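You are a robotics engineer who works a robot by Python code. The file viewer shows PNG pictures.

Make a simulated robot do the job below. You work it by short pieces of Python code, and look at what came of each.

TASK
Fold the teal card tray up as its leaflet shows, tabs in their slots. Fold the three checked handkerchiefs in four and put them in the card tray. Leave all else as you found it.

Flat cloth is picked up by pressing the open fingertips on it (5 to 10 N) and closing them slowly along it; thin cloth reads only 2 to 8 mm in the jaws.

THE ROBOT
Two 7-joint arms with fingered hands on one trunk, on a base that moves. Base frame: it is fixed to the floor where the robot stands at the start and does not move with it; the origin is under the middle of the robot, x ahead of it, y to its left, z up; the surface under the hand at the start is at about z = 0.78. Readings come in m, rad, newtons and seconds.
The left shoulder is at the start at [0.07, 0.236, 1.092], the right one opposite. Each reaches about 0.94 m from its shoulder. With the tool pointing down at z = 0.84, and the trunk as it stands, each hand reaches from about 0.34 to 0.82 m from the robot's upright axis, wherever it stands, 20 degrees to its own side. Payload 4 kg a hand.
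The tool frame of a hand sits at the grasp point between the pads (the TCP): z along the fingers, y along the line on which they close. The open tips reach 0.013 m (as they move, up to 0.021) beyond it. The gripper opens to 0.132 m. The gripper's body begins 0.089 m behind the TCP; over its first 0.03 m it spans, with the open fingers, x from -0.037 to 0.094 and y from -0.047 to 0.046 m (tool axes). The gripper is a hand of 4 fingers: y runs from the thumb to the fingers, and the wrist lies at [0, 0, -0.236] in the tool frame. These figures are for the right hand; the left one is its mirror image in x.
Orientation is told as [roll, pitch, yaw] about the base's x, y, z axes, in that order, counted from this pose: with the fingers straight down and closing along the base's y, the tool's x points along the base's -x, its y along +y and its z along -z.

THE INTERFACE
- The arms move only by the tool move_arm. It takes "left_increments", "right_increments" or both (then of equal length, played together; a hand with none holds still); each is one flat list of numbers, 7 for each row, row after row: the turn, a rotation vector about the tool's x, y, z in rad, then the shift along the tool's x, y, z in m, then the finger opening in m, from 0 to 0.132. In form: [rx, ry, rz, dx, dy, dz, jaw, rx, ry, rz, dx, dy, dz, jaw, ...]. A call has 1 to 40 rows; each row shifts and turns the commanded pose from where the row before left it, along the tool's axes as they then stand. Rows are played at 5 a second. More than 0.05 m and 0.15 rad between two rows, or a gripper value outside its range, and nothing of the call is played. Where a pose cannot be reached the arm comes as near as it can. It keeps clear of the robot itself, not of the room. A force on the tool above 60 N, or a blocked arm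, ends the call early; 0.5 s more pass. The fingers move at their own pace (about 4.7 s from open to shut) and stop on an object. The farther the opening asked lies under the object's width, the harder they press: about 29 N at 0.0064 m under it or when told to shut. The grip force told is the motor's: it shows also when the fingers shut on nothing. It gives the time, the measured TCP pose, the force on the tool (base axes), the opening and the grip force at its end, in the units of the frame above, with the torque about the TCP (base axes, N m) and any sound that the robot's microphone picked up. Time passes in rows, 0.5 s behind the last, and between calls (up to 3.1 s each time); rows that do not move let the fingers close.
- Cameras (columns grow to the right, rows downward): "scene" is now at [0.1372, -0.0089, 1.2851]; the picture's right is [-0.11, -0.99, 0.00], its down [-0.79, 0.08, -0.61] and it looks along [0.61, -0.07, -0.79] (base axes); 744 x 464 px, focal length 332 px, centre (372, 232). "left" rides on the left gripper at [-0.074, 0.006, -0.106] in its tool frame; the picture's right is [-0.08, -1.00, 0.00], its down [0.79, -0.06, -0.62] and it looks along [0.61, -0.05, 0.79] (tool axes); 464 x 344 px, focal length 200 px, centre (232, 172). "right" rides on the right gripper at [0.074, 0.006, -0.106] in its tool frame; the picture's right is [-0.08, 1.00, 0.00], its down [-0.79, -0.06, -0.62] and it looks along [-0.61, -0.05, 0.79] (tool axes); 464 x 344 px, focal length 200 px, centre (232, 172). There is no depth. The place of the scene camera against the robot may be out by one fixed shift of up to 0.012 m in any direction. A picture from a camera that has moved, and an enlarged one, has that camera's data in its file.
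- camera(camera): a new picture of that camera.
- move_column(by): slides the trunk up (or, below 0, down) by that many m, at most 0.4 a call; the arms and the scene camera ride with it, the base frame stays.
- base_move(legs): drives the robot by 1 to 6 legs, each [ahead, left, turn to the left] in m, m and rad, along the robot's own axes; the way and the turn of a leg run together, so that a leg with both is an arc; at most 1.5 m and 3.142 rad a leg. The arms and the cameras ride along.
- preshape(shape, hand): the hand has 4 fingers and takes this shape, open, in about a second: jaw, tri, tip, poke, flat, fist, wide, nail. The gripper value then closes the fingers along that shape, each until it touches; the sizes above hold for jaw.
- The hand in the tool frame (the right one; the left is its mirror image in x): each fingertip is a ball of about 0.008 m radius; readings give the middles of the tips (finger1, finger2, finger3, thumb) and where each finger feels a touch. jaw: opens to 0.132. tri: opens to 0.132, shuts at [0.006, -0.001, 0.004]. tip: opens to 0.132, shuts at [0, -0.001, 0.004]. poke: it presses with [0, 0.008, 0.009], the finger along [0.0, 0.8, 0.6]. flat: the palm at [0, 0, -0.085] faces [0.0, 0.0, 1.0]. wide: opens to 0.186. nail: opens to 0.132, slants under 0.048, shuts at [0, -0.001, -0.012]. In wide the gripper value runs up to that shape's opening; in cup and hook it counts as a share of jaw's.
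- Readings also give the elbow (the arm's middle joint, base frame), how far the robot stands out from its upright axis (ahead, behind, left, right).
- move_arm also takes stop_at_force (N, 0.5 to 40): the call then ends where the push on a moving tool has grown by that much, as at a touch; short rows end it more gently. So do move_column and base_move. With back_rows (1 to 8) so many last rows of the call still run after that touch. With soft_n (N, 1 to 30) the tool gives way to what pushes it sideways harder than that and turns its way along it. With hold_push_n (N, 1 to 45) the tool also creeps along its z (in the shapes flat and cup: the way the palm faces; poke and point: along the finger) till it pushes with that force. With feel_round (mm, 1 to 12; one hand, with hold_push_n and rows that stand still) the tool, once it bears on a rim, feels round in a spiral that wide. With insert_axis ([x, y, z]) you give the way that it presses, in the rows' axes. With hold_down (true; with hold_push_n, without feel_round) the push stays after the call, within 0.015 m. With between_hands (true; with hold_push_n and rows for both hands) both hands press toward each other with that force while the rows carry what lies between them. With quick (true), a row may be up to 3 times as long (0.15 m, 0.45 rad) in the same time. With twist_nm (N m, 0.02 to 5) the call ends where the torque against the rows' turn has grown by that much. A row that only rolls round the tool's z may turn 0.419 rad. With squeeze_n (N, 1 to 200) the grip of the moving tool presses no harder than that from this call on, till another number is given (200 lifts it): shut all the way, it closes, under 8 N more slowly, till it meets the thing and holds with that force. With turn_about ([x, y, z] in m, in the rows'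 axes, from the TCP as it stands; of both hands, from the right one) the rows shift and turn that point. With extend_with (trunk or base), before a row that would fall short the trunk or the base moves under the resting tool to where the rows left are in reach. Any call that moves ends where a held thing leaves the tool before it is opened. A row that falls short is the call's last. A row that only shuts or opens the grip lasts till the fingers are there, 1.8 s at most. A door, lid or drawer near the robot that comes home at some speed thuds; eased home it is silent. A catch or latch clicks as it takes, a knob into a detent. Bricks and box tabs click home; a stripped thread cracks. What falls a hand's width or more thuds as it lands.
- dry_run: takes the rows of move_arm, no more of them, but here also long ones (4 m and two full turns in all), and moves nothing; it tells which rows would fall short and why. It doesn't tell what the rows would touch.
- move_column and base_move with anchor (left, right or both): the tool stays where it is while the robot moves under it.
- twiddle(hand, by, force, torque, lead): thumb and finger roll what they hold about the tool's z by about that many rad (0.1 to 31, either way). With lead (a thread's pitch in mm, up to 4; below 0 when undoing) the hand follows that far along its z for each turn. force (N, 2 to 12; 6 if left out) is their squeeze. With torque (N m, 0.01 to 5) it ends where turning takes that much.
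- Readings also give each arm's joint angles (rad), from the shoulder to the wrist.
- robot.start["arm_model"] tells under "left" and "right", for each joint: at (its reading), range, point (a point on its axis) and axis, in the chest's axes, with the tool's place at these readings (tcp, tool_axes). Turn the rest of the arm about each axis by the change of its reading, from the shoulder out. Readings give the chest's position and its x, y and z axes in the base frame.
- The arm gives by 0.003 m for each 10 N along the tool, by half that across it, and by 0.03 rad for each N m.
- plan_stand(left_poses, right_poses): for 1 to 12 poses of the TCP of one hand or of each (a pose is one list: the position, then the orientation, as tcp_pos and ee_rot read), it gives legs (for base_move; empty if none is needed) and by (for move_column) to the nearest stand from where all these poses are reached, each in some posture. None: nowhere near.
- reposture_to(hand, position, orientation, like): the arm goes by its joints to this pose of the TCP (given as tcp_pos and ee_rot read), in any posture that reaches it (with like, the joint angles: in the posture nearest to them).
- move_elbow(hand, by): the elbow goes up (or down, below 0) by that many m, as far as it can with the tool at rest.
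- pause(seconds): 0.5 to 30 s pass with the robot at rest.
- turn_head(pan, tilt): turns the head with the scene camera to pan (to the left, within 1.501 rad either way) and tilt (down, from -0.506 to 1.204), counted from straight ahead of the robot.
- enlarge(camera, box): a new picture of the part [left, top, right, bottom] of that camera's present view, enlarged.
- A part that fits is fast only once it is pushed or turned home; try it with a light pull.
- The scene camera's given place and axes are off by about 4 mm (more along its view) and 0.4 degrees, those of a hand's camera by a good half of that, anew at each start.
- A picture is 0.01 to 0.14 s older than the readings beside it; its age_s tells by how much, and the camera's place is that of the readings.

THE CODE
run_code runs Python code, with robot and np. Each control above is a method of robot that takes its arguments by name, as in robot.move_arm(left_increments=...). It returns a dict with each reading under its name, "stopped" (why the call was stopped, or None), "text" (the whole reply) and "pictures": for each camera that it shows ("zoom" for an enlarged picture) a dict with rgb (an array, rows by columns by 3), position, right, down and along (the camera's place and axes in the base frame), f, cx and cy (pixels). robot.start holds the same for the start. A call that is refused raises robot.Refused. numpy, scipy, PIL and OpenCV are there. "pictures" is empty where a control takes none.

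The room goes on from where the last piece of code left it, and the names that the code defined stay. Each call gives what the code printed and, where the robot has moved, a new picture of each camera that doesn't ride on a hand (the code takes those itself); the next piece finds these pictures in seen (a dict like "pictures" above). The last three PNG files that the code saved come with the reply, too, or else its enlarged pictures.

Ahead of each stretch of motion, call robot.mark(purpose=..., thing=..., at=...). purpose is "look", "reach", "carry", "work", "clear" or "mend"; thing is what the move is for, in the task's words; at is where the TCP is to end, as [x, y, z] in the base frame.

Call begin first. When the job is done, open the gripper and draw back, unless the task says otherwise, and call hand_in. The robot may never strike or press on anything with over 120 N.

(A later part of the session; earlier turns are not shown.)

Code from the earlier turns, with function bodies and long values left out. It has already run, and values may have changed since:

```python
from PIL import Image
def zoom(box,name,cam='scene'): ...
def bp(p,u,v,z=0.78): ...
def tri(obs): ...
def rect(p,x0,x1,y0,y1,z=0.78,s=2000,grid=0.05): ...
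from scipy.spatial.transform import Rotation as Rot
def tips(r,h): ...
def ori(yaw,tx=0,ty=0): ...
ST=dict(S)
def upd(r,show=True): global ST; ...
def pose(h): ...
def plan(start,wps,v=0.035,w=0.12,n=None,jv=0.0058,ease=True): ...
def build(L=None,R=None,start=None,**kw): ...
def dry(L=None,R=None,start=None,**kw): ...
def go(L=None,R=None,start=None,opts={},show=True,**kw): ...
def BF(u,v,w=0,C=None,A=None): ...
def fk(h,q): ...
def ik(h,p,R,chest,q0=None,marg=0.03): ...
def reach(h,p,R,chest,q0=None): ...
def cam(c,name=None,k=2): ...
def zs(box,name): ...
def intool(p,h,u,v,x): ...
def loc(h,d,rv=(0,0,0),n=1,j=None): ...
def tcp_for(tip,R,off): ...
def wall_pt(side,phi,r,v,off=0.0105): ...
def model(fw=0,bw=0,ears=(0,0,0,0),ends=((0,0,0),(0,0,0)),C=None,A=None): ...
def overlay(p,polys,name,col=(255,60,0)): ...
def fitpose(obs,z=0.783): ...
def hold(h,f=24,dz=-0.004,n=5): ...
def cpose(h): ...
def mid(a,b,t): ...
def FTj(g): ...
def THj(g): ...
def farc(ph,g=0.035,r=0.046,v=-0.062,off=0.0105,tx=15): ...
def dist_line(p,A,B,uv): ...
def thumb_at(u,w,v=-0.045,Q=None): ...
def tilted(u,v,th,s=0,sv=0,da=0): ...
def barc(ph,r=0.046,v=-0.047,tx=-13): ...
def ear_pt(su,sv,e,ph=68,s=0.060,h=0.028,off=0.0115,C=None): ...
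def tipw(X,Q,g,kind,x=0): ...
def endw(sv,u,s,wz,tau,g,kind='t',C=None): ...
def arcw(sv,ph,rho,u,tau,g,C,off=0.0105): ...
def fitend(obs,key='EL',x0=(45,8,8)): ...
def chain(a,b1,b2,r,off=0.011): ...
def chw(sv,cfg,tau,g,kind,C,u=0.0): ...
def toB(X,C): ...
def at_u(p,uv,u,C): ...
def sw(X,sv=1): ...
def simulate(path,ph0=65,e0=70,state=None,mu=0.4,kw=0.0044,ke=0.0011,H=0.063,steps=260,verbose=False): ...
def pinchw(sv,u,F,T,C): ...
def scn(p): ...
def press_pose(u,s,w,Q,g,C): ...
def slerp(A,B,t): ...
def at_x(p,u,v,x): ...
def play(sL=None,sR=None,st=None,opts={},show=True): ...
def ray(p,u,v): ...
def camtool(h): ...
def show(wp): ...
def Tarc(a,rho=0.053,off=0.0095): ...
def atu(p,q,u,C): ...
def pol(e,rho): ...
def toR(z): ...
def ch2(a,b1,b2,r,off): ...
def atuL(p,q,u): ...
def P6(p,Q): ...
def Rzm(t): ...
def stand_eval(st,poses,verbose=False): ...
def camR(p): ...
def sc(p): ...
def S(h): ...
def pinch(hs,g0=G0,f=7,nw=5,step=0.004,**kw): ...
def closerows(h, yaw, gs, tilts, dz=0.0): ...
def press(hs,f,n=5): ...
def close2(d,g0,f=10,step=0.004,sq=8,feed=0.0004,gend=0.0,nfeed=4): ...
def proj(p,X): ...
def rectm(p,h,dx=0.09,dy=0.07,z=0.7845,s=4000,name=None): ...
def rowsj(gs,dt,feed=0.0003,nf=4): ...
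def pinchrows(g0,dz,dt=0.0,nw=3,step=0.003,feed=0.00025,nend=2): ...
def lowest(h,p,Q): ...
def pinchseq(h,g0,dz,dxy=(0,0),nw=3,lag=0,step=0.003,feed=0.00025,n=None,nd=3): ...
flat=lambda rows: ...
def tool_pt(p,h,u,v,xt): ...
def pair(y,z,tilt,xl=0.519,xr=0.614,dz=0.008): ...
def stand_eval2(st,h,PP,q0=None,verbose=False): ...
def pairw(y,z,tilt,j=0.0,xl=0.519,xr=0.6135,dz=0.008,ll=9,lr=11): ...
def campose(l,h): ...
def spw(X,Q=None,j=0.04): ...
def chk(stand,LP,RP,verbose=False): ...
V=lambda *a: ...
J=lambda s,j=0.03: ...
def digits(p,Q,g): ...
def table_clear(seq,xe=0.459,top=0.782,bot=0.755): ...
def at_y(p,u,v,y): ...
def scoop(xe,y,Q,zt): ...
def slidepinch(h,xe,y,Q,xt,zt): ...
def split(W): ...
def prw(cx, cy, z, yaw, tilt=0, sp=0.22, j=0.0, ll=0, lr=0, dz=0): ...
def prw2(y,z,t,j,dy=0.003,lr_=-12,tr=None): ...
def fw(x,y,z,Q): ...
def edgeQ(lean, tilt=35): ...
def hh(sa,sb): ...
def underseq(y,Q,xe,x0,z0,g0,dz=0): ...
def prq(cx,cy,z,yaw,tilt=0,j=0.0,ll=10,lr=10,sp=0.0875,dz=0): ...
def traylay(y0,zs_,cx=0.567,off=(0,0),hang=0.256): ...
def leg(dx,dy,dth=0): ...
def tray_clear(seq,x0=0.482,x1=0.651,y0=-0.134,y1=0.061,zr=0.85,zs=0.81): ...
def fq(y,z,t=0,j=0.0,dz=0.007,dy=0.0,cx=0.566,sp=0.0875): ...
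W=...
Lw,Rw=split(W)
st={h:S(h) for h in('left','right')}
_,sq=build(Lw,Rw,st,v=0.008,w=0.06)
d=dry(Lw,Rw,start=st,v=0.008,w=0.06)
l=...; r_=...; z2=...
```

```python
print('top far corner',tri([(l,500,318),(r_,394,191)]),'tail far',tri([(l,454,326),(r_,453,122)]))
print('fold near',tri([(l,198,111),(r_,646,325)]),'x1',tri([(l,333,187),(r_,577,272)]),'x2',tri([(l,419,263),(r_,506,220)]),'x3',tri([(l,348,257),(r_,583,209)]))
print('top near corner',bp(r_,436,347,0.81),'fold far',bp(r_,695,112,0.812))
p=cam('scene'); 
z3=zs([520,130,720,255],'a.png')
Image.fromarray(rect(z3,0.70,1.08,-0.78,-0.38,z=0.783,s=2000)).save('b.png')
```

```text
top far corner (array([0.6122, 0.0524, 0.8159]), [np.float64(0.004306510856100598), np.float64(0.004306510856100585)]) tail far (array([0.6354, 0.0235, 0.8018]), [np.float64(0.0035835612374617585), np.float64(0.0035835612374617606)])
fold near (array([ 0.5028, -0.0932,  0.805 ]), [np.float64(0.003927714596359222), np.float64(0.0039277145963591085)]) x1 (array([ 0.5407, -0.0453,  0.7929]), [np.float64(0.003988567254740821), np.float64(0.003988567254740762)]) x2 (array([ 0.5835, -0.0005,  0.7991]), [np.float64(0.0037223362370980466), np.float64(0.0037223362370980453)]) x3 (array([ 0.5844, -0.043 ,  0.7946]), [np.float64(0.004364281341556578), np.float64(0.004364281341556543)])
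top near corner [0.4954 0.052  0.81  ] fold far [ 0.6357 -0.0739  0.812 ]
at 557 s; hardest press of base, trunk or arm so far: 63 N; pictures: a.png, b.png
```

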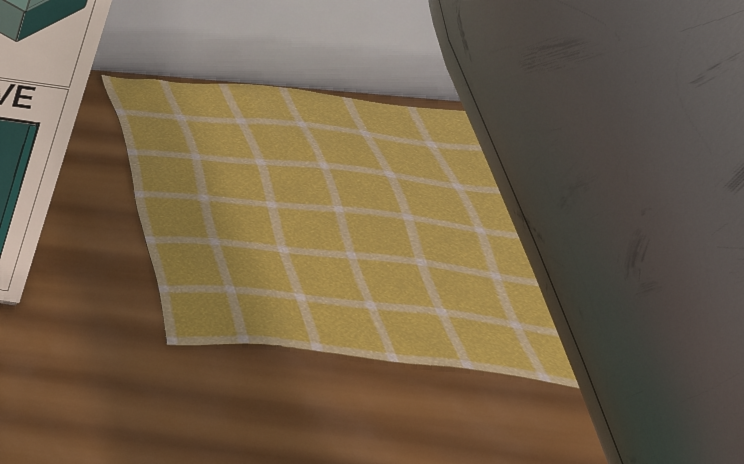

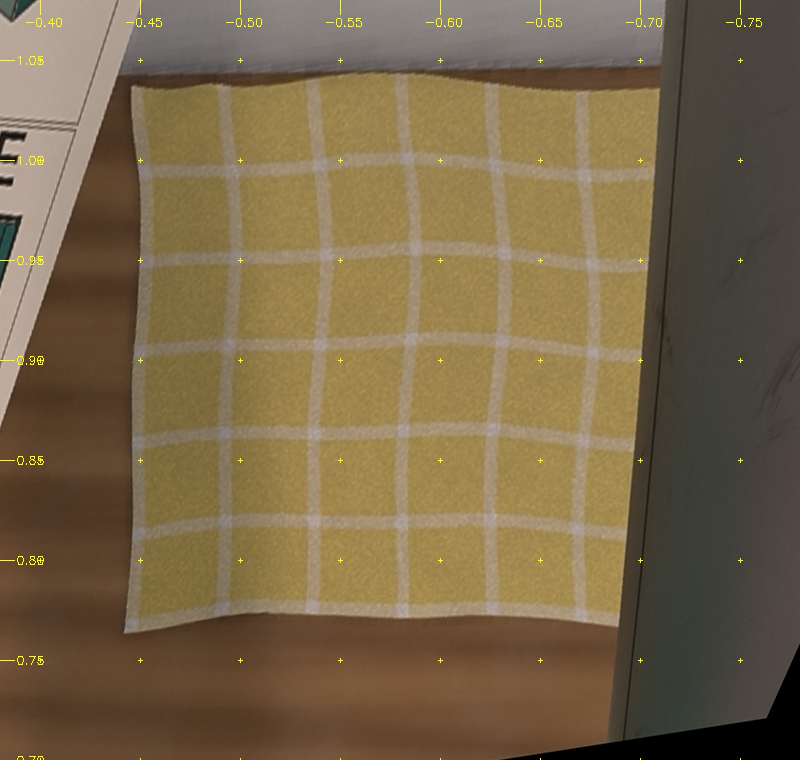

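```python
def xf(stand):
    # maps a pose meant for 'stand' to the equivalent pose for the present stand
    b=ST['robot x, y, heading']; dth=b[2]-np.radians(stand[2]); Rz=Rot.from_rotvec([0,0,dth]).as_matrix()
    return lambda w:(Rz@(np.array(w[0])-[stand[0],stand[1],0])+[b[0],b[1],0],Rz@w[1],w[2])
g=0.057
W=[prq(0.575,0.018,0.935,160,0,j=0.04,ll=8,lr=7,sp=0.125),prq(0.595,0.012,0.94,122,-2,j=0.05,ll=3,lr=3,sp=0.19),prq(0.615,0.008,0.925,90,-4,j=g,ll=0,lr=0,sp=0.228)]
Lw,Rw=split(W); st={h:S(h) for h in('left','right')}
Qd=ori(90,-5,0); T_=xf((0.11,-0.677,15.0))
L2=[T_(tipw([0.805,-0.469,z],Qd,g,'t')) for z in(0.85,0.791)]+[T_(tipw([0.61,-0.469,0.791],Qd,g,'t'))]
R2=[T_(tipw([0.805,-0.697,z],Qd,g,'t')) for z in(0.85,0.791)]+[T_(tipw([0.61,-0.697,0.791],Qd,g,'t'))]
_=dry(Lw+L2,Rw+R2,start=st,v=0.025,w=0.11)
_,sq=build(Lw,Rw,st,v=0.025,w=0.11); print(hh(sq['left'],sq['right'])); print(tray_clear(sq['left']),tray_clear(sq['right']))
```

```text
32 rows: left hand would fall short: row 20, 21, 23 (row 20: joint 3 at its end (1 is at the shoulder); short by 0.016 m and 0.0 rad; another posture of the arm reaches the last pose; with extend_with the robot looks for a place from which the rows are in reach)
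left fingertips at the last pose, as now bent (base frame): [[0.416, 0.144, 0.82], [0.492, 0.121, 0.796], [0.416, 0.098, 0.821], [0.543, 0.12, 0.792]]
right fingertips at the last pose, as now bent (base frame): [[0.414, -0.13, 0.82], [0.49, -0.107, 0.795], [0.415, -0.084, 0.819], [0.541, -0.107, 0.792]]
[0.028 0.037 0.049 0.058 0.066 0.074 0.081 0.09  0.098 0.106 0.113 0.118
 0.122 0.126 0.131 0.135 0.138]
[('t', (0.0482, 0, 'left')), ('s3', (0.0545, 0, 'near')), ('f', (0.0564, 0, 'near')), ('td', (0.0642, 0, 'left'))] [('t', (0.0462, 0, 'left')), ('s1', (0.0547, 0, 'far')), ('f', (0.0549, 0, 'far')), ('td', (0.0622, 0, 'left'))]
at 557 s; hardest press of base, trunk or arm so far: 63 N; pictures: scene
```

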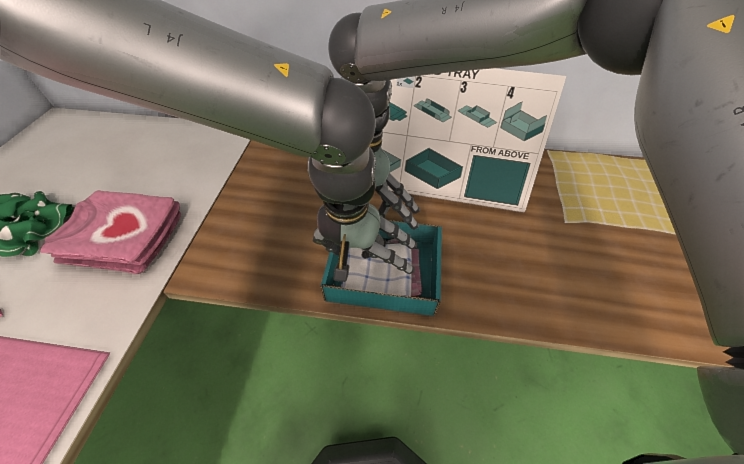

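```python
Qd=ori(90,-4,0)
for sx in (0.135,0.15):
    T_=xf((sx,-0.677,15.0))
    L2=[T_(tipw([0.805,-0.469,z],Qd,g,'t')) for z in(0.84,0.789)]+[T_(tipw([0.61,-0.469,0.791],Qd,g,'t'))]
    R2=[T_(tipw([0.805,-0.697,z],Qd,g,'t')) for z in(0.84,0.789)]+[T_(tipw([0.61,-0.697,0.791],Qd,g,'t'))]
    print(sx); _=dry(Lw+L2,Rw+R2,start=st,v=0.02,w=0.11)
```

```text
0.135
35 rows: every row is in reach
left fingertips at the last pose, as now bent (base frame): [[0.39, 0.144, 0.817], [0.466, 0.121, 0.794], [0.391, 0.098, 0.818], [0.517, 0.12, 0.792]]
right fingertips at the last pose, as now bent (base frame): [[0.388, -0.13, 0.818], [0.465, -0.107, 0.794], [0.389, -0.084, 0.816], [0.516, -0.107, 0.792]]
0.15
34 rows: every row is in reach
left fingertips at the last pose, as now bent (base frame): [[0.375, 0.144, 0.817], [0.452, 0.121, 0.795], [0.376, 0.098, 0.818], [0.503, 0.121, 0.792]]
right fingertips at the last pose, as now bent (base frame): [[0.374, -0.13, 0.817], [0.45, -0.107, 0.794], [0.375, -0.084, 0.816], [0.501, -0.107, 0.791]]
at 557 s; hardest press of base, trunk or arm so far: 63 N; pictures: scene
```

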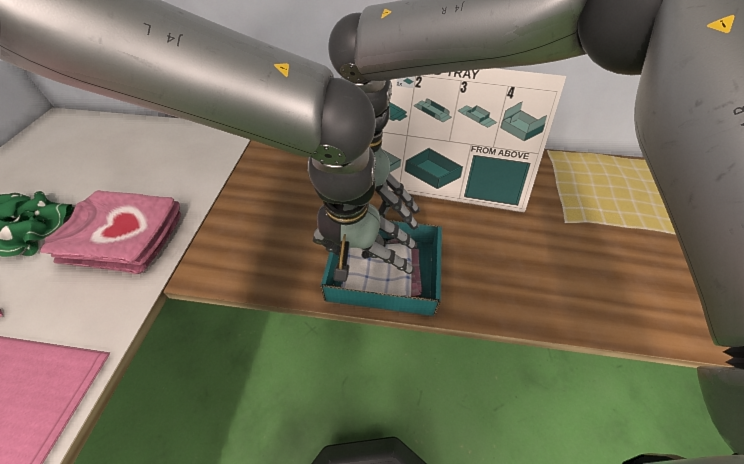

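```python
W=[prq(0.572,0.018,0.93,160,0,j=0.04,ll=8,lr=7,sp=0.125),prq(0.588,0.012,0.93,122,-2,j=0.05,ll=3,lr=3,sp=0.19),prq(0.605,0.008,0.915,90,-4,j=g,ll=0,lr=0,sp=0.228)]
Lw,Rw=split(W); st={h:S(h) for h in('left','right')}
d=dry(Lw,Rw,start=st,v=0.025,w=0.12)
assert 'every row' in d['text']
robot.mark(purpose='clear',thing='white checked handkerchief in the tray',at=[float(v) for v in Lw[-1][0]])
r=go(Lw,Rw,start=st,v=0.025,w=0.12)
z2=zs([300,190,470,330],'a.png')
b=ST['robot x, y, heading']; lg=leg(0.14-b[0],-0.677-b[1]-0.004); print(lg)
robot.mark(purpose='reach',thing='yellow checked handkerchief',at=[0.692,-0.469,0.915])
r=robot.base_move(legs=[lg]); upd(r)
print(ST['robot x, y, heading'],S('left')[0],S('right')[0])
l=cam('left','b.png'); r_=cam('right','c.png')
```

```text
16 rows: every row is in reach
left fingertips at the last pose, as now bent (base frame): [[0.504, 0.145, 0.934], [0.581, 0.122, 0.912], [0.505, 0.099, 0.935], [0.631, 0.122, 0.909]]
right fingertips at the last pose, as now bent (base frame): [[0.502, -0.128, 0.935], [0.579, -0.105, 0.912], [0.503, -0.082, 0.934], [0.63, -0.105, 0.909]]
t=561.1 stop=None
 l p=[0.6053 0.1212 0.9145] rpy=[ 4.3  0.1 89.8] F=[0.2, -0.2, 0.6] gap=0.0557 gf=0.1
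 r p=[ 0.6043 -0.1058  0.9151] rpy=[ 4.2  0.3 89.9] F=[-0.1, 0.3, -0.7] gap=0.0553 gf=0.1
  | left joints allow a turn about the tool's z of: [2.618, -3.665]
  | right joints allow a turn about the tool's z of: [3.142, -2.967]
  | hardest press of base, trunk or arm so far: 63 N
  | stops so far: 1
[-0.06956113057004516, -0.5960362817092741, 0.0]
t=564.4 stop=None
 l p=[ 0.6916 -0.4719  0.9151] rpy=[ 4.3  0.  89.8] F=[0.3, -0.5, 0.7] gap=0.0557 gf=0.0
 r p=[ 0.6903 -0.699   0.9152] rpy=[ 4.2  0.2 90. ] F=[0.0, 0.0, -0.6] gap=0.0553 gf=0.1
  | hardest press of base, trunk or arm so far: 63 N
  | stops so far: 1
[0.1428, -0.674, 0.261] [ 0.6916 -0.4719  0.9151] [ 0.6903 -0.699   0.9152]
at 564 s; hardest press of base, trunk or arm so far: 63 N; pictures: scene, a.png, b.png, c.png
```

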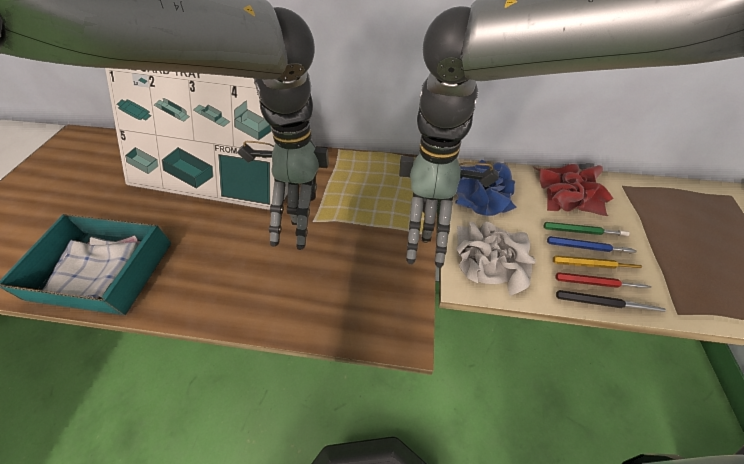

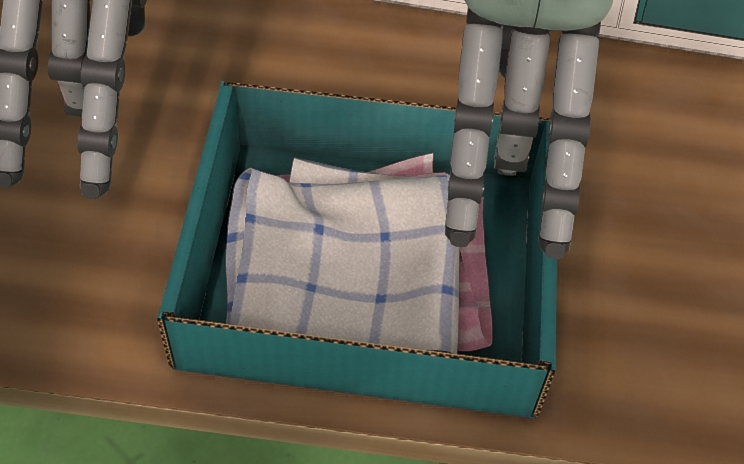

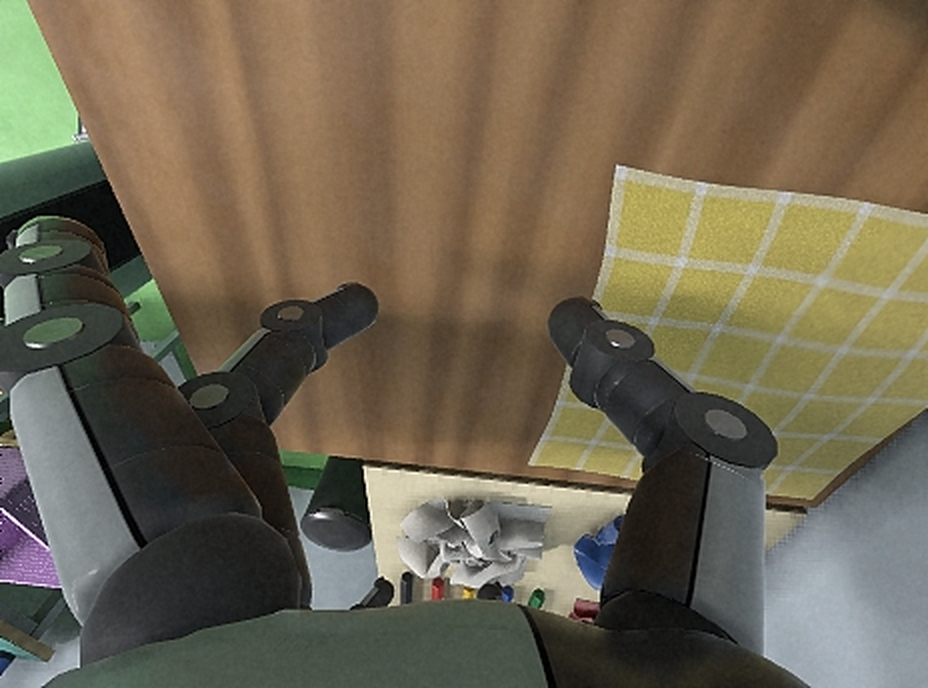

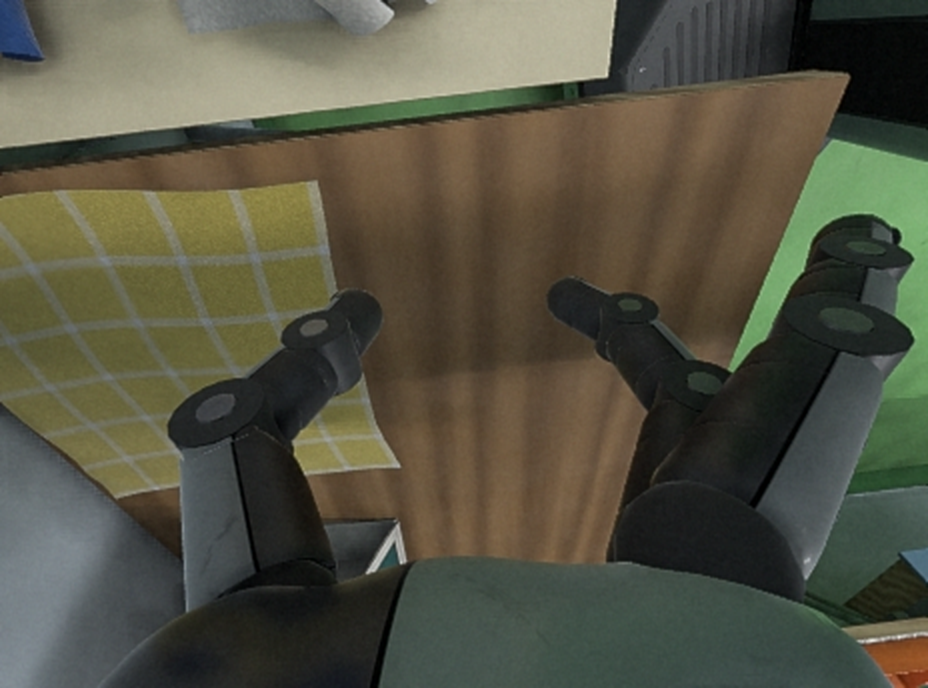

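```python
p=cam('scene')
print('yellow near L',bp(l,617,165,.7835),bp(l,601,275,.7835),'near R',bp(r_,317,181,.784),bp(r_,331,260,.784),tri([(l,617,165),(r_,400,467)]),tri([(l,529,464),(r_,317,181)]))
print('neighbour corner',tri([(l,364,467),(r_,608,77),(p,882,604)]))
z3=zs([430,150,560,310],'a.png'); z4=zoom([170,220,320,310],'b.png','left'); z5=zoom([0,0,240,90],'c.png','right')
```

```text
yellow near L [ 0.7639 -0.4507  0.7835] [ 0.7738 -0.5166  0.7835] near R [ 0.7618 -0.7133  0.784 ] [ 0.7674 -0.6658  0.784 ] (array([ 0.7623, -0.45  ,  0.7868]), [np.float64(0.0005363655538852143), np.float64(0.0005363655538853688)]) (array([ 0.7611, -0.7142,  0.7878]), [np.float64(0.00040360287419000405), np.float64(0.00040360287418995515)])
neighbour corner (array([ 0.601 , -0.7503,  0.7835]), [np.float64(0.0020720545102813678), np.float64(0.0025791905500348045), np.float64(0.002685898805012236)])
at 564 s; hardest press of base, trunk or arm so far: 63 N; pictures: a.png, b.png, c.png
```

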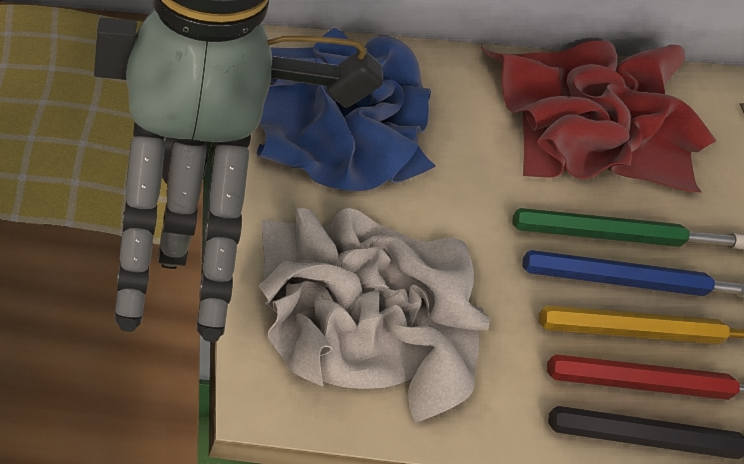

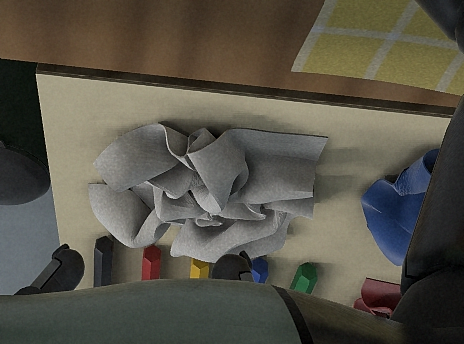

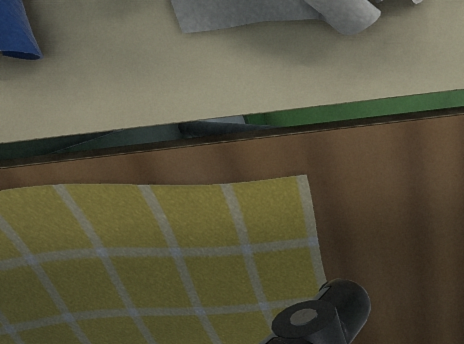

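```python
Qd=ori(90,-4,0); g=0.057
Lw=[tipw([0.785,-0.472,0.86],Qd,g,'t'),tipw([0.803,-0.472,0.815],Qd,g,'t'),tipw([0.803,-0.472,0.796],Qd,g,'t')]
Rw=[tipw([0.783,-0.695,0.86],Qd,g,'t'),tipw([0.801,-0.692,0.815],Qd,g,'t'),tipw([0.801,-0.692,0.797],Qd,g,'t')]
st={h:S(h) for h in('left','right')}
d=dry(Lw,Rw,start=st,v=0.025)
assert 'every row' in d['text']
robot.mark(purpose='reach',thing='yellow checked handkerchief',at=[float(v) for v in Lw[-1][0]])
r=go(Lw,Rw,start=st,v=0.025)
rows=[0,0,0,0,0,0,g]*6
r=robot.move_arm(left_increments=rows,right_increments=rows,hold_push_n=4); upd(r)
for h in('left','right'): print(np.round(tips(ST,h)[[1,3]],4))
l=cam('left','b.png'); r_=cam('right','c.png')
```

```text
8 rows: every row is in reach
left fingertips at the last pose, as now bent (base frame): [[0.664, -0.447, 0.821], [0.73, -0.47, 0.8], [0.665, -0.493, 0.822], [0.804, -0.47, 0.796]]
right fingertips at the last pose, as now bent (base frame): [[0.662, -0.713, 0.824], [0.727, -0.69, 0.801], [0.663, -0.667, 0.822], [0.8, -0.691, 0.797]]
t=567.0 stop=None
 l p=[ 0.7662 -0.4698  0.803 ] rpy=[ 4.   0.1 89.8] F=[0.3, -0.2, 0.7] gap=0.0558 gf=0.1
 r p=[ 0.7641 -0.6898  0.803 ] rpy=[ 4.   0.1 89.9] F=[-0.2, 0.4, -0.9] gap=0.0554 gf=0.2
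  | left joints allow a turn about the tool's z of: [2.269, -4.189]
  | right joints allow a turn about the tool's z of: [3.491, -2.793]
  | hardest press of base, trunk or arm so far: 63 N
  | stops so far: 1
t=568.5 stop=None
 l p=[ 0.7659 -0.4702  0.7987] rpy=[ 3.7  0.1 89.8] F=[0.0, -0.2, 3.5] gap=0.0557 gf=0.1
 r p=[ 0.7638 -0.6903  0.7991] rpy=[ 3.5  0.2 89.8] F=[-1.2, -0.5, 4.4] gap=0.0556 gf=0.1
  | left joints allow a turn about the tool's z of: [2.269, -4.189]
  | right joints allow a turn about the tool's z of: [3.491, -2.793]
  | hardest press of base, trunk or arm so far: 63 N
  | stops so far: 1
[[ 0.7292 -0.4703  0.7958]
 [ 0.8028 -0.4705  0.7923]]
[[ 0.7271 -0.6907  0.7963]
 [ 0.8009 -0.6909  0.7938]]
at 569 s; hardest press of base, trunk or arm so far: 63 N; pictures: scene, b.png, c.png
```

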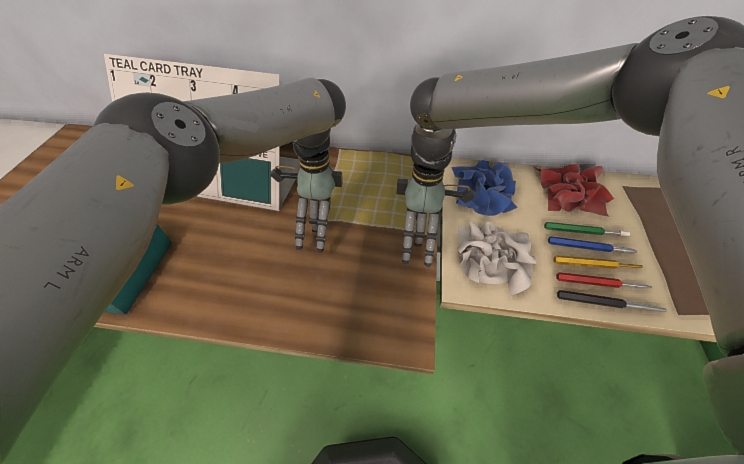

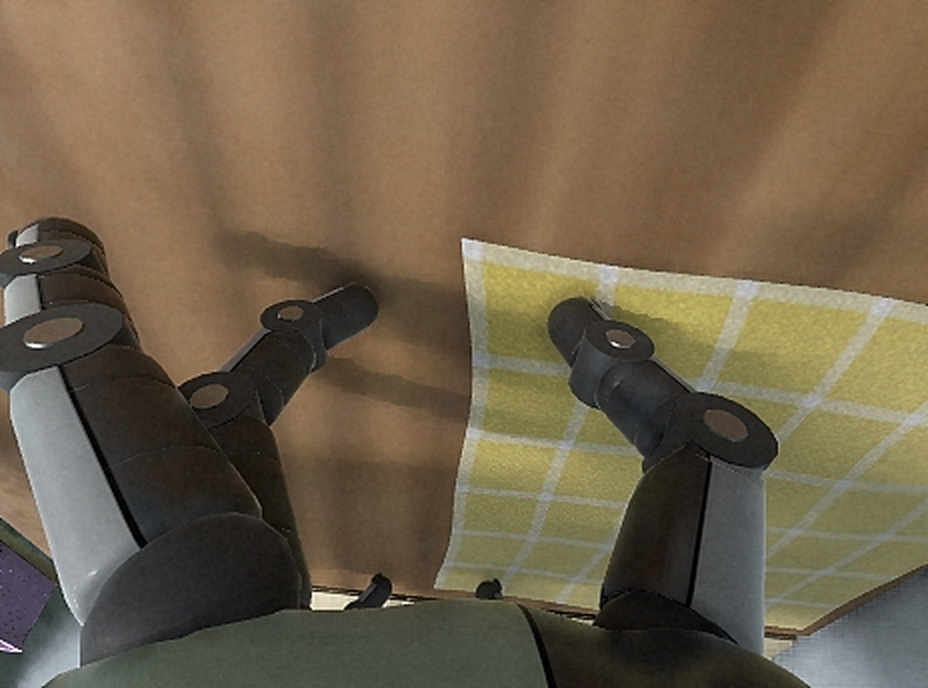

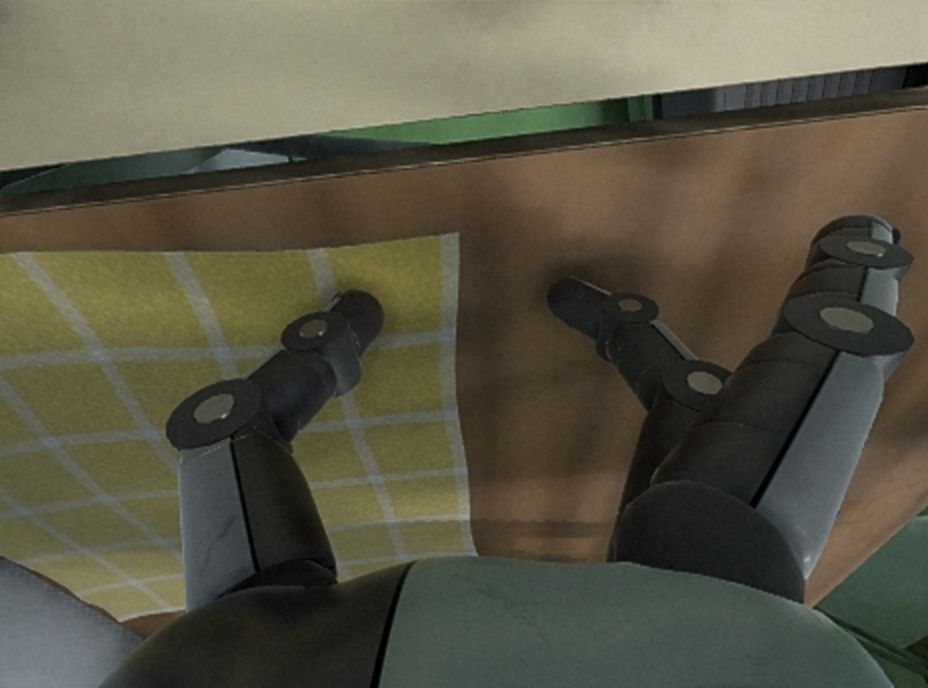

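```python
b=ST['robot x, y, heading']; lg=leg(-0.02-b[0],0.0); print(lg)
robot.mark(purpose='carry',thing='yellow checked handkerchief: slide it to the table edge',at=[0.44,-0.47,0.798])
r=robot.base_move(legs=[lg],stop_at_force=15); upd(r)
print(ST['robot x, y, heading'])
for h in('left','right'): print(np.round(tips(ST,h)[[1,3]],4))
l=cam('left','b.png'); r_=cam('right','c.png')
```

```text
[-0.15714768102347484, 0.04214138522811274, 0.0]
t=572.7 stop=None
 l p=[ 0.6048 -0.4702  0.7982] rpy=[ 3.7  0.1 89.8] F=[1.3, -0.3, 3.7] gap=0.0567 gf=0.0
 r p=[ 0.6018 -0.69    0.7987] rpy=[ 3.7  0.1 89.9] F=[0.3, 0.3, 2.0] gap=0.0559 gf=0.0
  | right_touch: [-, -, -, [-0.0047, -0.0415, 0.013]]
  | hardest press of base, trunk or arm so far: 63 N
  | stops so far: 1
[-0.0239, -0.6726, 0.259]
[[ 0.5681 -0.4703  0.7953]
 [ 0.643  -0.4706  0.7925]]
[[ 0.5651 -0.6904  0.796 ]
 [ 0.6389 -0.6905  0.7933]]
at 573 s; hardest press of base, trunk or arm so far: 63 N; pictures: scene, b.png, c.png
```

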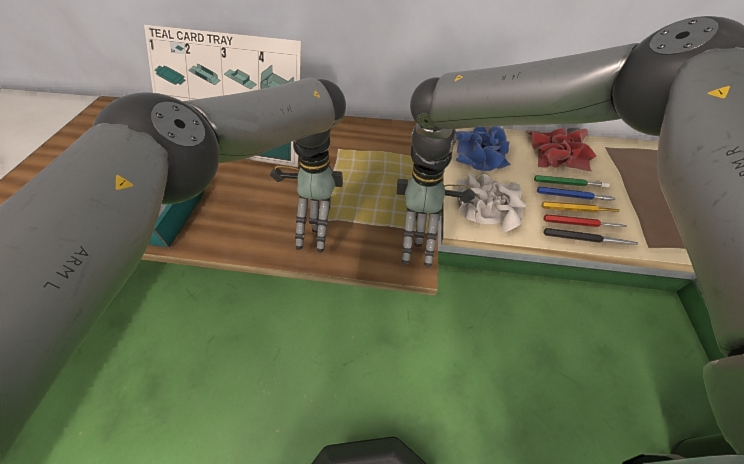

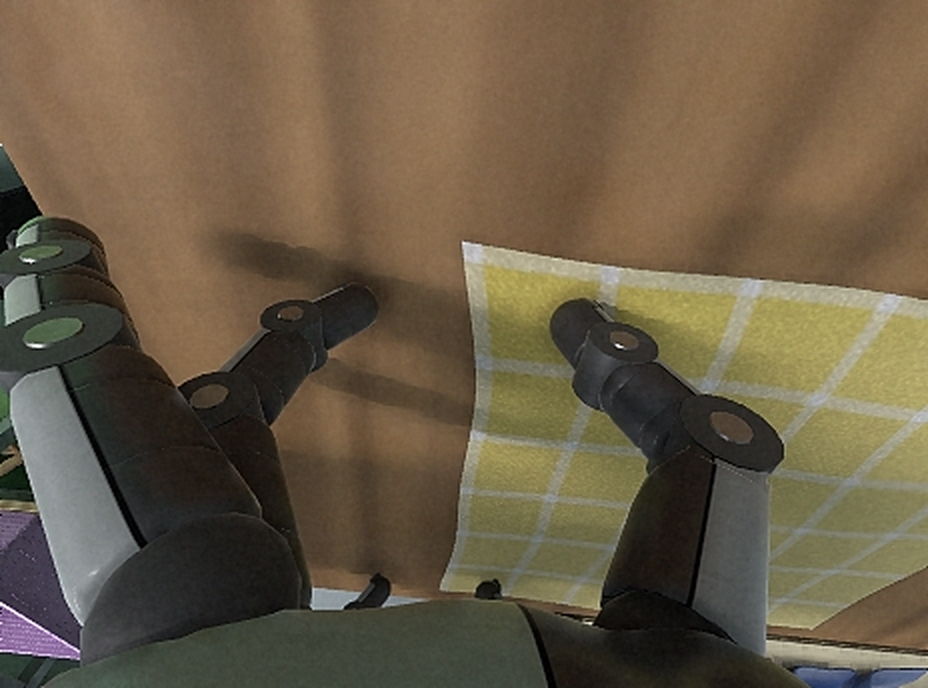

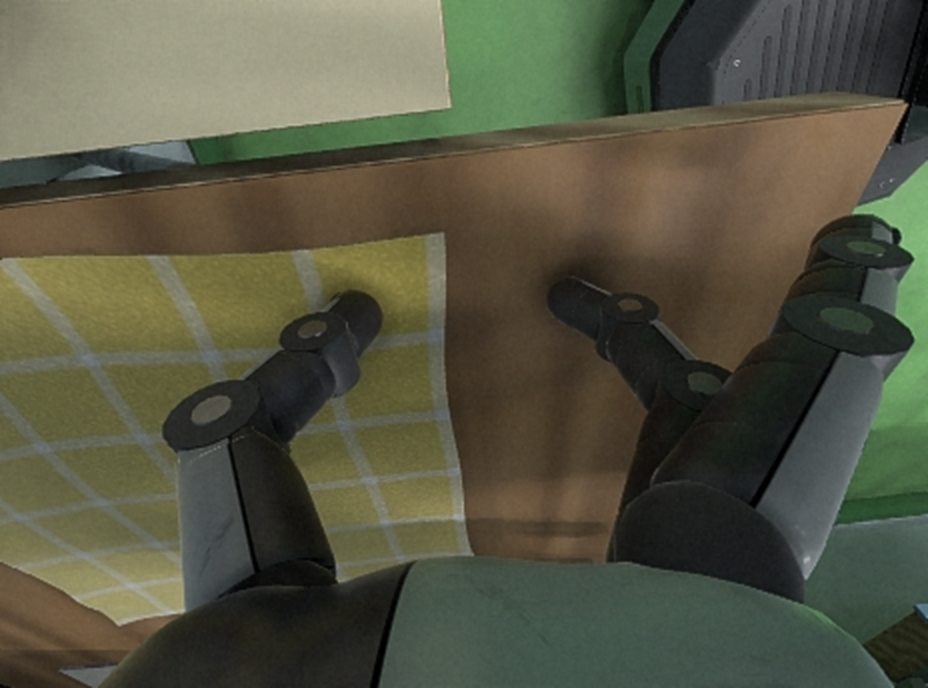

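```python
hl=bp(l,468,300,.7835); hr=bp(r_,444,290,.784)
print(bp(l,461,241,.7835),hl,bp(l,475,420,.7835),'|',bp(r_,444,233,.784),hr,bp(r_,448,410,.784))
dL=0.440-hl[0]; dR=0.4395-hr[0]; print(dL,dR)
st={h:S(h) for h in('left','right')}
Lw=[(st['left'][0]+[dL,0,0],st['left'][1],g)]; Rw=[(st['right'][0]+[dR,0,0],st['right'][1],g)]
d=dry(Lw,Rw,start=st,v=0.014)
assert 'every row' in d['text']
r=go(Lw,Rw,start=st,v=0.014,opts=dict(hold_push_n=3.5))
for h in('left','right'): print(np.round(tips(ST,h)[[1,3]],4))
l=cam('left','b.png'); r_=cam('right','c.png')
```

```text
[ 0.6016 -0.4505  0.7835] [ 0.6056 -0.472   0.7835] [ 0.6137 -0.5337  0.7835] | [ 0.6051 -0.7139  0.784 ] [ 0.6074 -0.6934  0.784 ] [ 0.6123 -0.6333  0.784 ]
-0.16561804188741197 -0.16791964486586441
14 rows: every row is in reach
left fingertips at the last pose, as now bent (base frame): [[0.338, -0.446, 0.816], [0.404, -0.469, 0.795], [0.339, -0.492, 0.817], [0.478, -0.469, 0.792]]
right fingertips at the last pose, as now bent (base frame): [[0.332, -0.712, 0.818], [0.398, -0.689, 0.796], [0.333, -0.666, 0.817], [0.471, -0.689, 0.793]]
t=576.0 stop=None
 l p=[ 0.4395 -0.4695  0.7985] rpy=[ 3.3 -0.1 89.8] F=[1.2, 0.4, 3.9] gap=0.0572 gf=0.1
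 r p=[ 0.4348 -0.6892  0.7993] rpy=[ 3.6  0.  89.8] F=[1.1, 0.4, 1.9] gap=0.0564 gf=0.1
  | right_touch: [-, -, -, [-0.0033, -0.0438, 0.0145]]
  | left joints allow a turn about the tool's z of: [2.793, -3.491]
  | right joints allow a turn about the tool's z of: [2.967, -3.142]
  | hardest press of base, trunk or arm so far: 63 N
  | stops so far: 1
[[ 0.4029 -0.4696  0.7954]
 [ 0.4785 -0.4697  0.7923]]
[[ 0.3981 -0.6896  0.7966]
 [ 0.4726 -0.6893  0.7929]]
at 576 s; hardest press of base, trunk or arm so far: 63 N; pictures: scene, b.png, c.png
```

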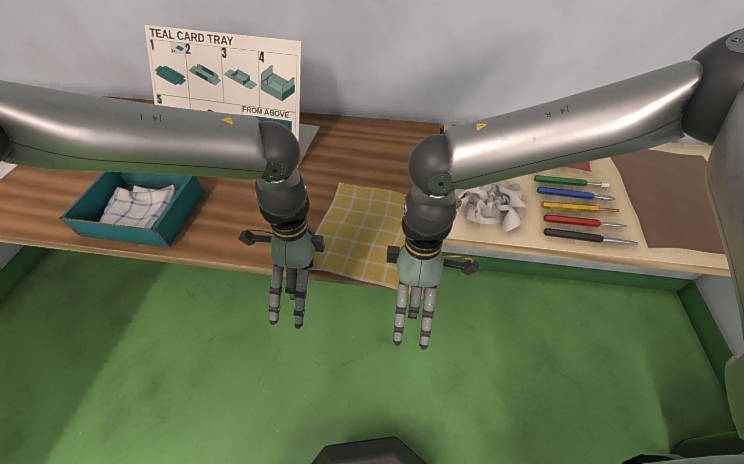

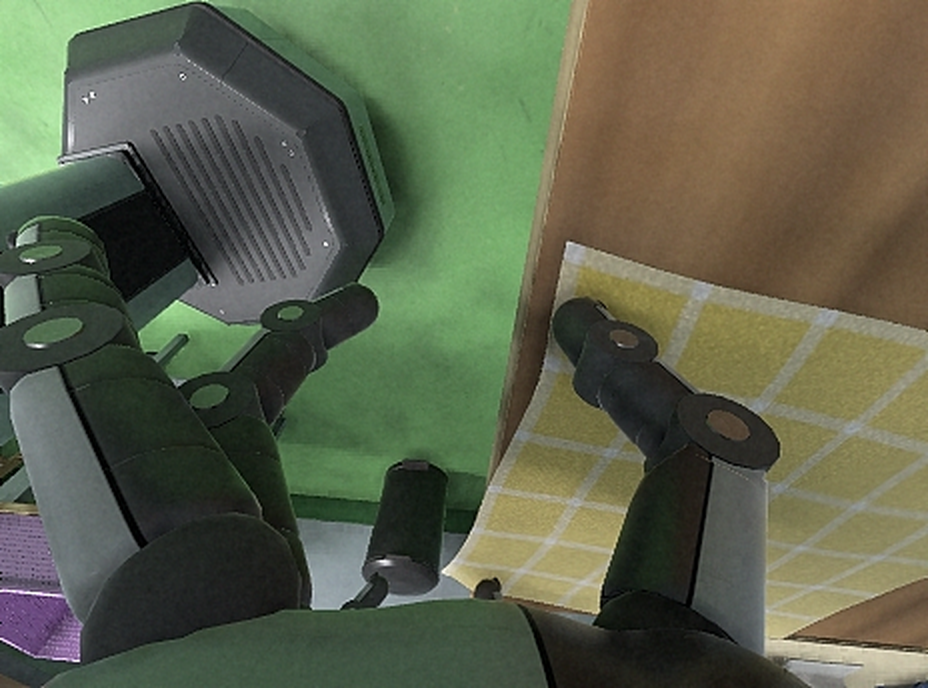

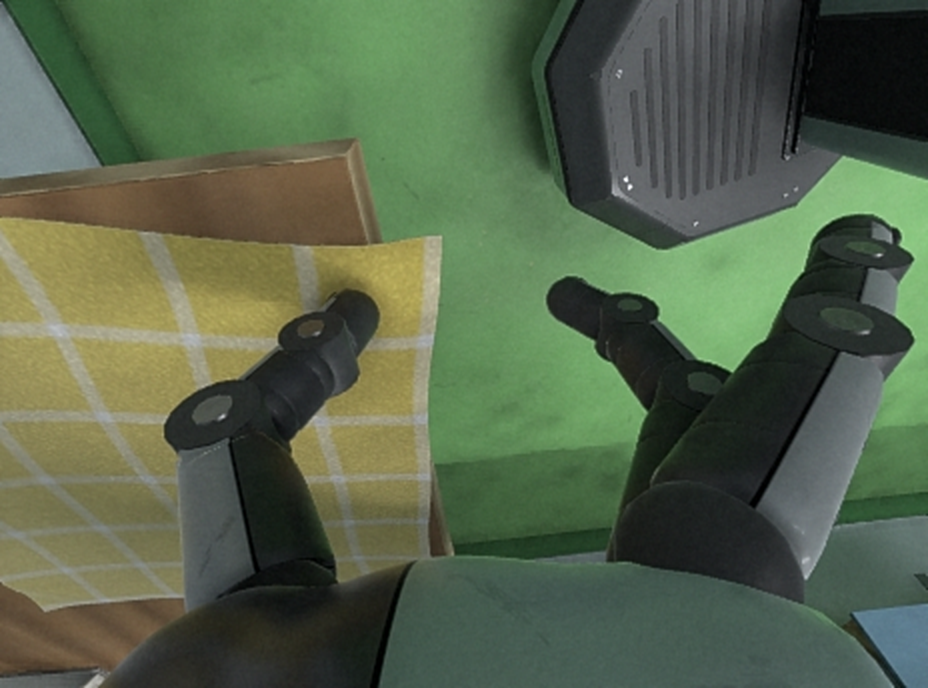

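```python
print('L corner',bp(l,567,241,.7835),'hem',bp(l,553,305,.7835),bp(l,535,390,.7835),bp(l,500,465,.7835),'side',bp(l,700,283,.7835),bp(l,830,311,.7835))
print('L edge',bp(l,590,5,.7815),bp(l,541,245,.7815),bp(l,505,410,.7815))
print('R corner',bp(r_,442,236,.784),'hem',bp(r_,437,295,.784),bp(r_,428,400,.784),'side',bp(r_,300,245,.784),bp(r_,150,232,.784))
print('R edge',bp(r_,348,155,.7825),bp(r_,371,240,.7825))
p=cam('scene'); print('far corners',bp(p,680,366,.7835))
z3=zs([290,160,450,300],'a.png')
```

```text
L corner [ 0.4694 -0.4465  0.7835] hem [ 0.47   -0.4702  0.7835] [ 0.4713 -0.5115  0.7835] [ 0.4636 -0.5642  0.7835] side [ 0.5158 -0.4566  0.7835] [ 0.5625 -0.4623  0.7835]
L edge [ 0.462  -0.3902  0.7815] [ 0.462  -0.4495  0.7815] [ 0.461  -0.5271  0.7815]
R corner [ 0.4389 -0.7122  0.784 ] hem [ 0.4431 -0.6909  0.784 ] [ 0.4534 -0.6396  0.784 ] side [ 0.4837 -0.714   0.784 ] [ 0.5262 -0.7229  0.784 ]
R edge [ 0.4625 -0.7381  0.7825] [ 0.4617 -0.7127  0.7825]
far corners [ 0.7361 -0.478   0.7835]
at 576 s; hardest press of base, trunk or arm so far: 63 N; pictures: a.png
```

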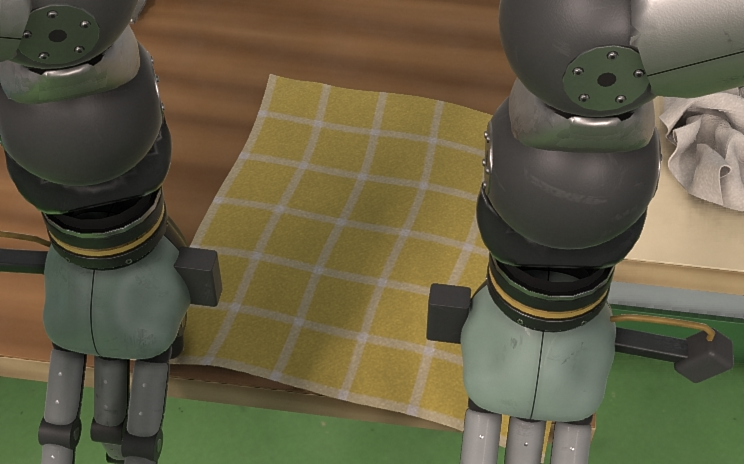

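```python
robot.mark(purpose='mend',thing='yellow checked handkerchief: left corner slipped under the thumb',at=[0.44,-0.472,0.798])
st={h:S(h) for h in('left','right')}
Lw=[tipw([0.480,-0.47,0.804],Qd,g,'t'),tipw([0.508,-0.474,0.805],Qd,g,'t'),tipw([0.512,-0.475,0.7945],Qd,g,'t')]
r=go(Lw,None,start=st,v=0.012,show=False)
n=10
rl=[0,0,0,0,0,0,g]*4+loc('left',[-0.032,0.002,0],n=n)+[0,0,0,0,0,0,g]
rr=[0,0,0,0,0,0,g]*4+loc('right',[-0.003,0.0,0],n=n)+[0,0,0,0,0,0,g]
r=robot.move_arm(left_increments=rl,right_increments=rr,hold_push_n=4); upd(r)
for h in('left','right'): print(np.round(tips(ST,h)[[1,3]],4))
l=cam('left','b.png'); r_=cam('right','c.png')
```

```text
t=581.7 stop=None
 l p=[ 0.4429 -0.4731  0.7991] rpy=[ 4.1  0.1 89.8] F=[1.0, -0.4, 2.8] gap=0.0562 gf=0.1
 r p=[ 0.4327 -0.6893  0.799 ] rpy=[ 3.3  0.  89.8] F=[1.1, 0.8, 3.3] gap=0.0572 gf=0.2
  | right_touch: [-, -, -, [-0.0034, -0.0436, 0.0138]]
  | left joints allow a turn about the tool's z of: [2.793, -3.491]
  | right joints allow a turn about the tool's z of: [2.967, -3.142]
  | hardest press of base, trunk or arm so far: 63 N
  | stops so far: 1
[[ 0.4062 -0.4732  0.7965]
 [ 0.4801 -0.4733  0.7928]]
[[ 0.396  -0.6897  0.7961]
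 [ 0.4712 -0.6898  0.7926]]
at 582 s; hardest press of base, trunk or arm so far: 63 N; pictures: scene, b.png, c.png
```

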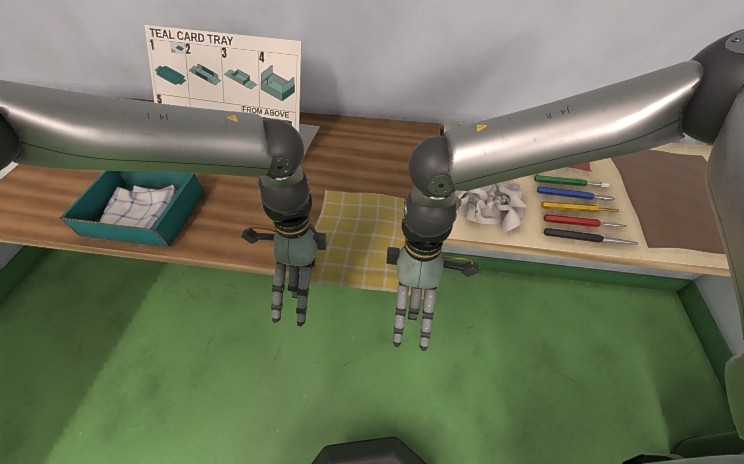

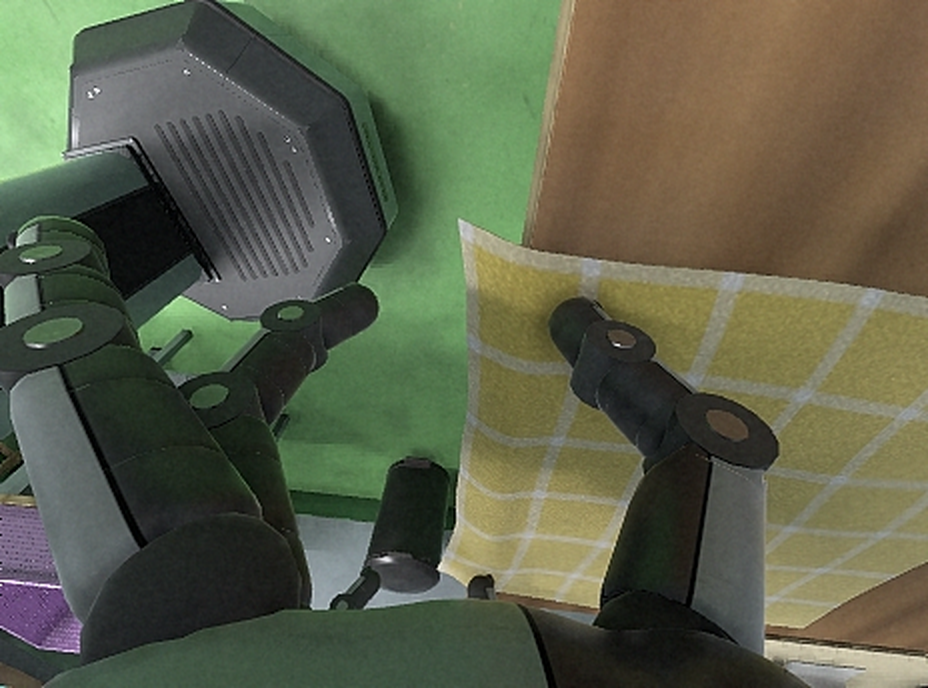

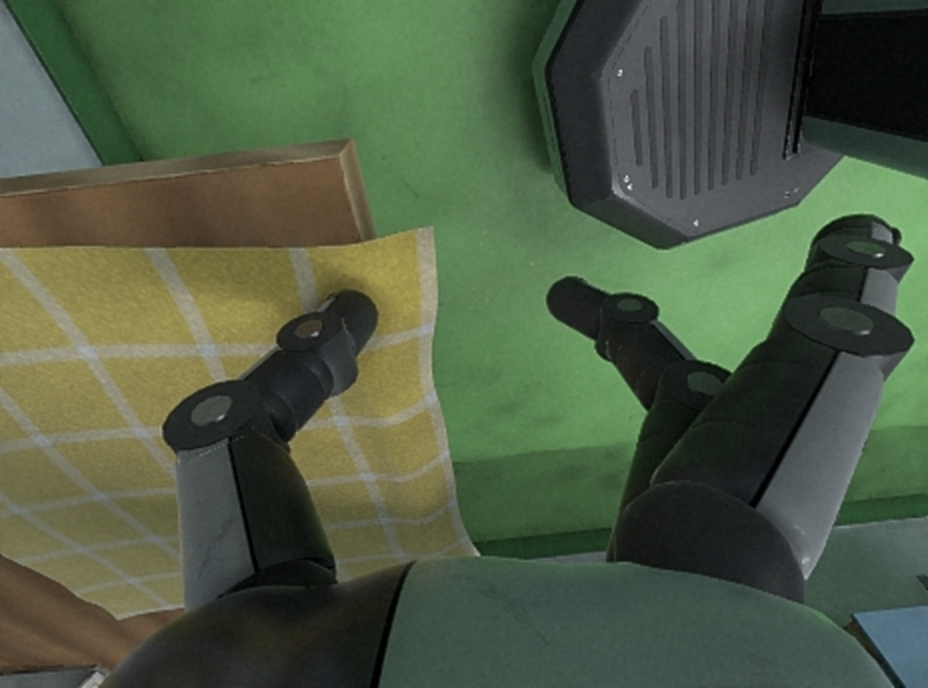

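```python
Q35=ori(90,35,0)
def tl(y,x0): return [tipw([x0,y,0.803],Qd,0.057,'t'),tipw([0.473,y,0.805],ori(90,15,0),0.055,'t'),tipw([0.472,y,0.803],Q35,0.051,'t')]
Lw=tl(-0.471,0.479); Rw=tl(-0.692,0.471)
st={h:S(h) for h in('left','right')}
d=dry(Lw,Rw,start=st,v=0.006,w=0.09)
_,sq=build(Lw,Rw,st,v=0.006,w=0.09)
print(table_clear(sq['left'][3:],xe=0.435,top=0.79,bot=0.77))
assert 'every row' in d['text']
robot.mark(purpose='reach',thing='near corners of the yellow checked handkerchief',at=[float(v) for v in Lw[-1][0]])
r=go(Lw,Rw,start=st,v=0.006,w=0.09)
print(ST['left_joint angles'],ST['right_joint angles'])
l=cam('left','b.png'); r_=cam('right','c.png')
```

```text
12 rows: every row is in reach
left fingertips at the last pose, as now bent (base frame): [[0.351, -0.448, 0.737], [0.415, -0.471, 0.761], [0.351, -0.494, 0.738], [0.475, -0.471, 0.805]]
right fingertips at the last pose, as now bent (base frame): [[0.349, -0.715, 0.738], [0.414, -0.692, 0.761], [0.35, -0.669, 0.738], [0.475, -0.692, 0.805]]
[('t', (0.0025, 8)), ('f', (0.0089, 8)), ('td', (0.0206, 8)), ('fd', (0.0262, 8))]
t=584.8 stop=None
 l p=[ 0.4417 -0.4694  0.7867] rpy=[-34.8   0.   90.3] F=[0.4, -0.6, 0.6] gap=0.0518 gf=0.1
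 r p=[ 0.44   -0.6917  0.7861] rpy=[-34.8   0.4  90. ] F=[-0.2, 0.2, -0.4] gap=0.0519 gf=0.0
  | left joints allow a turn about the tool's z of: [2.793, -4.014]
  | right joints allow a turn about the tool's z of: [2.094, -4.014]
  | hardest press of base, trunk or arm so far: 63 N
  | stops so far: 1
[1.66, 0.464, -2.192, 2.143, -0.829, -0.82, -0.344] [1.744, 0.079, -2.334, 2.241, -1.354, -0.719, 0.927]
at 585 s; hardest press of base, trunk or arm so far: 63 N; pictures: scene, b.png, c.png
```

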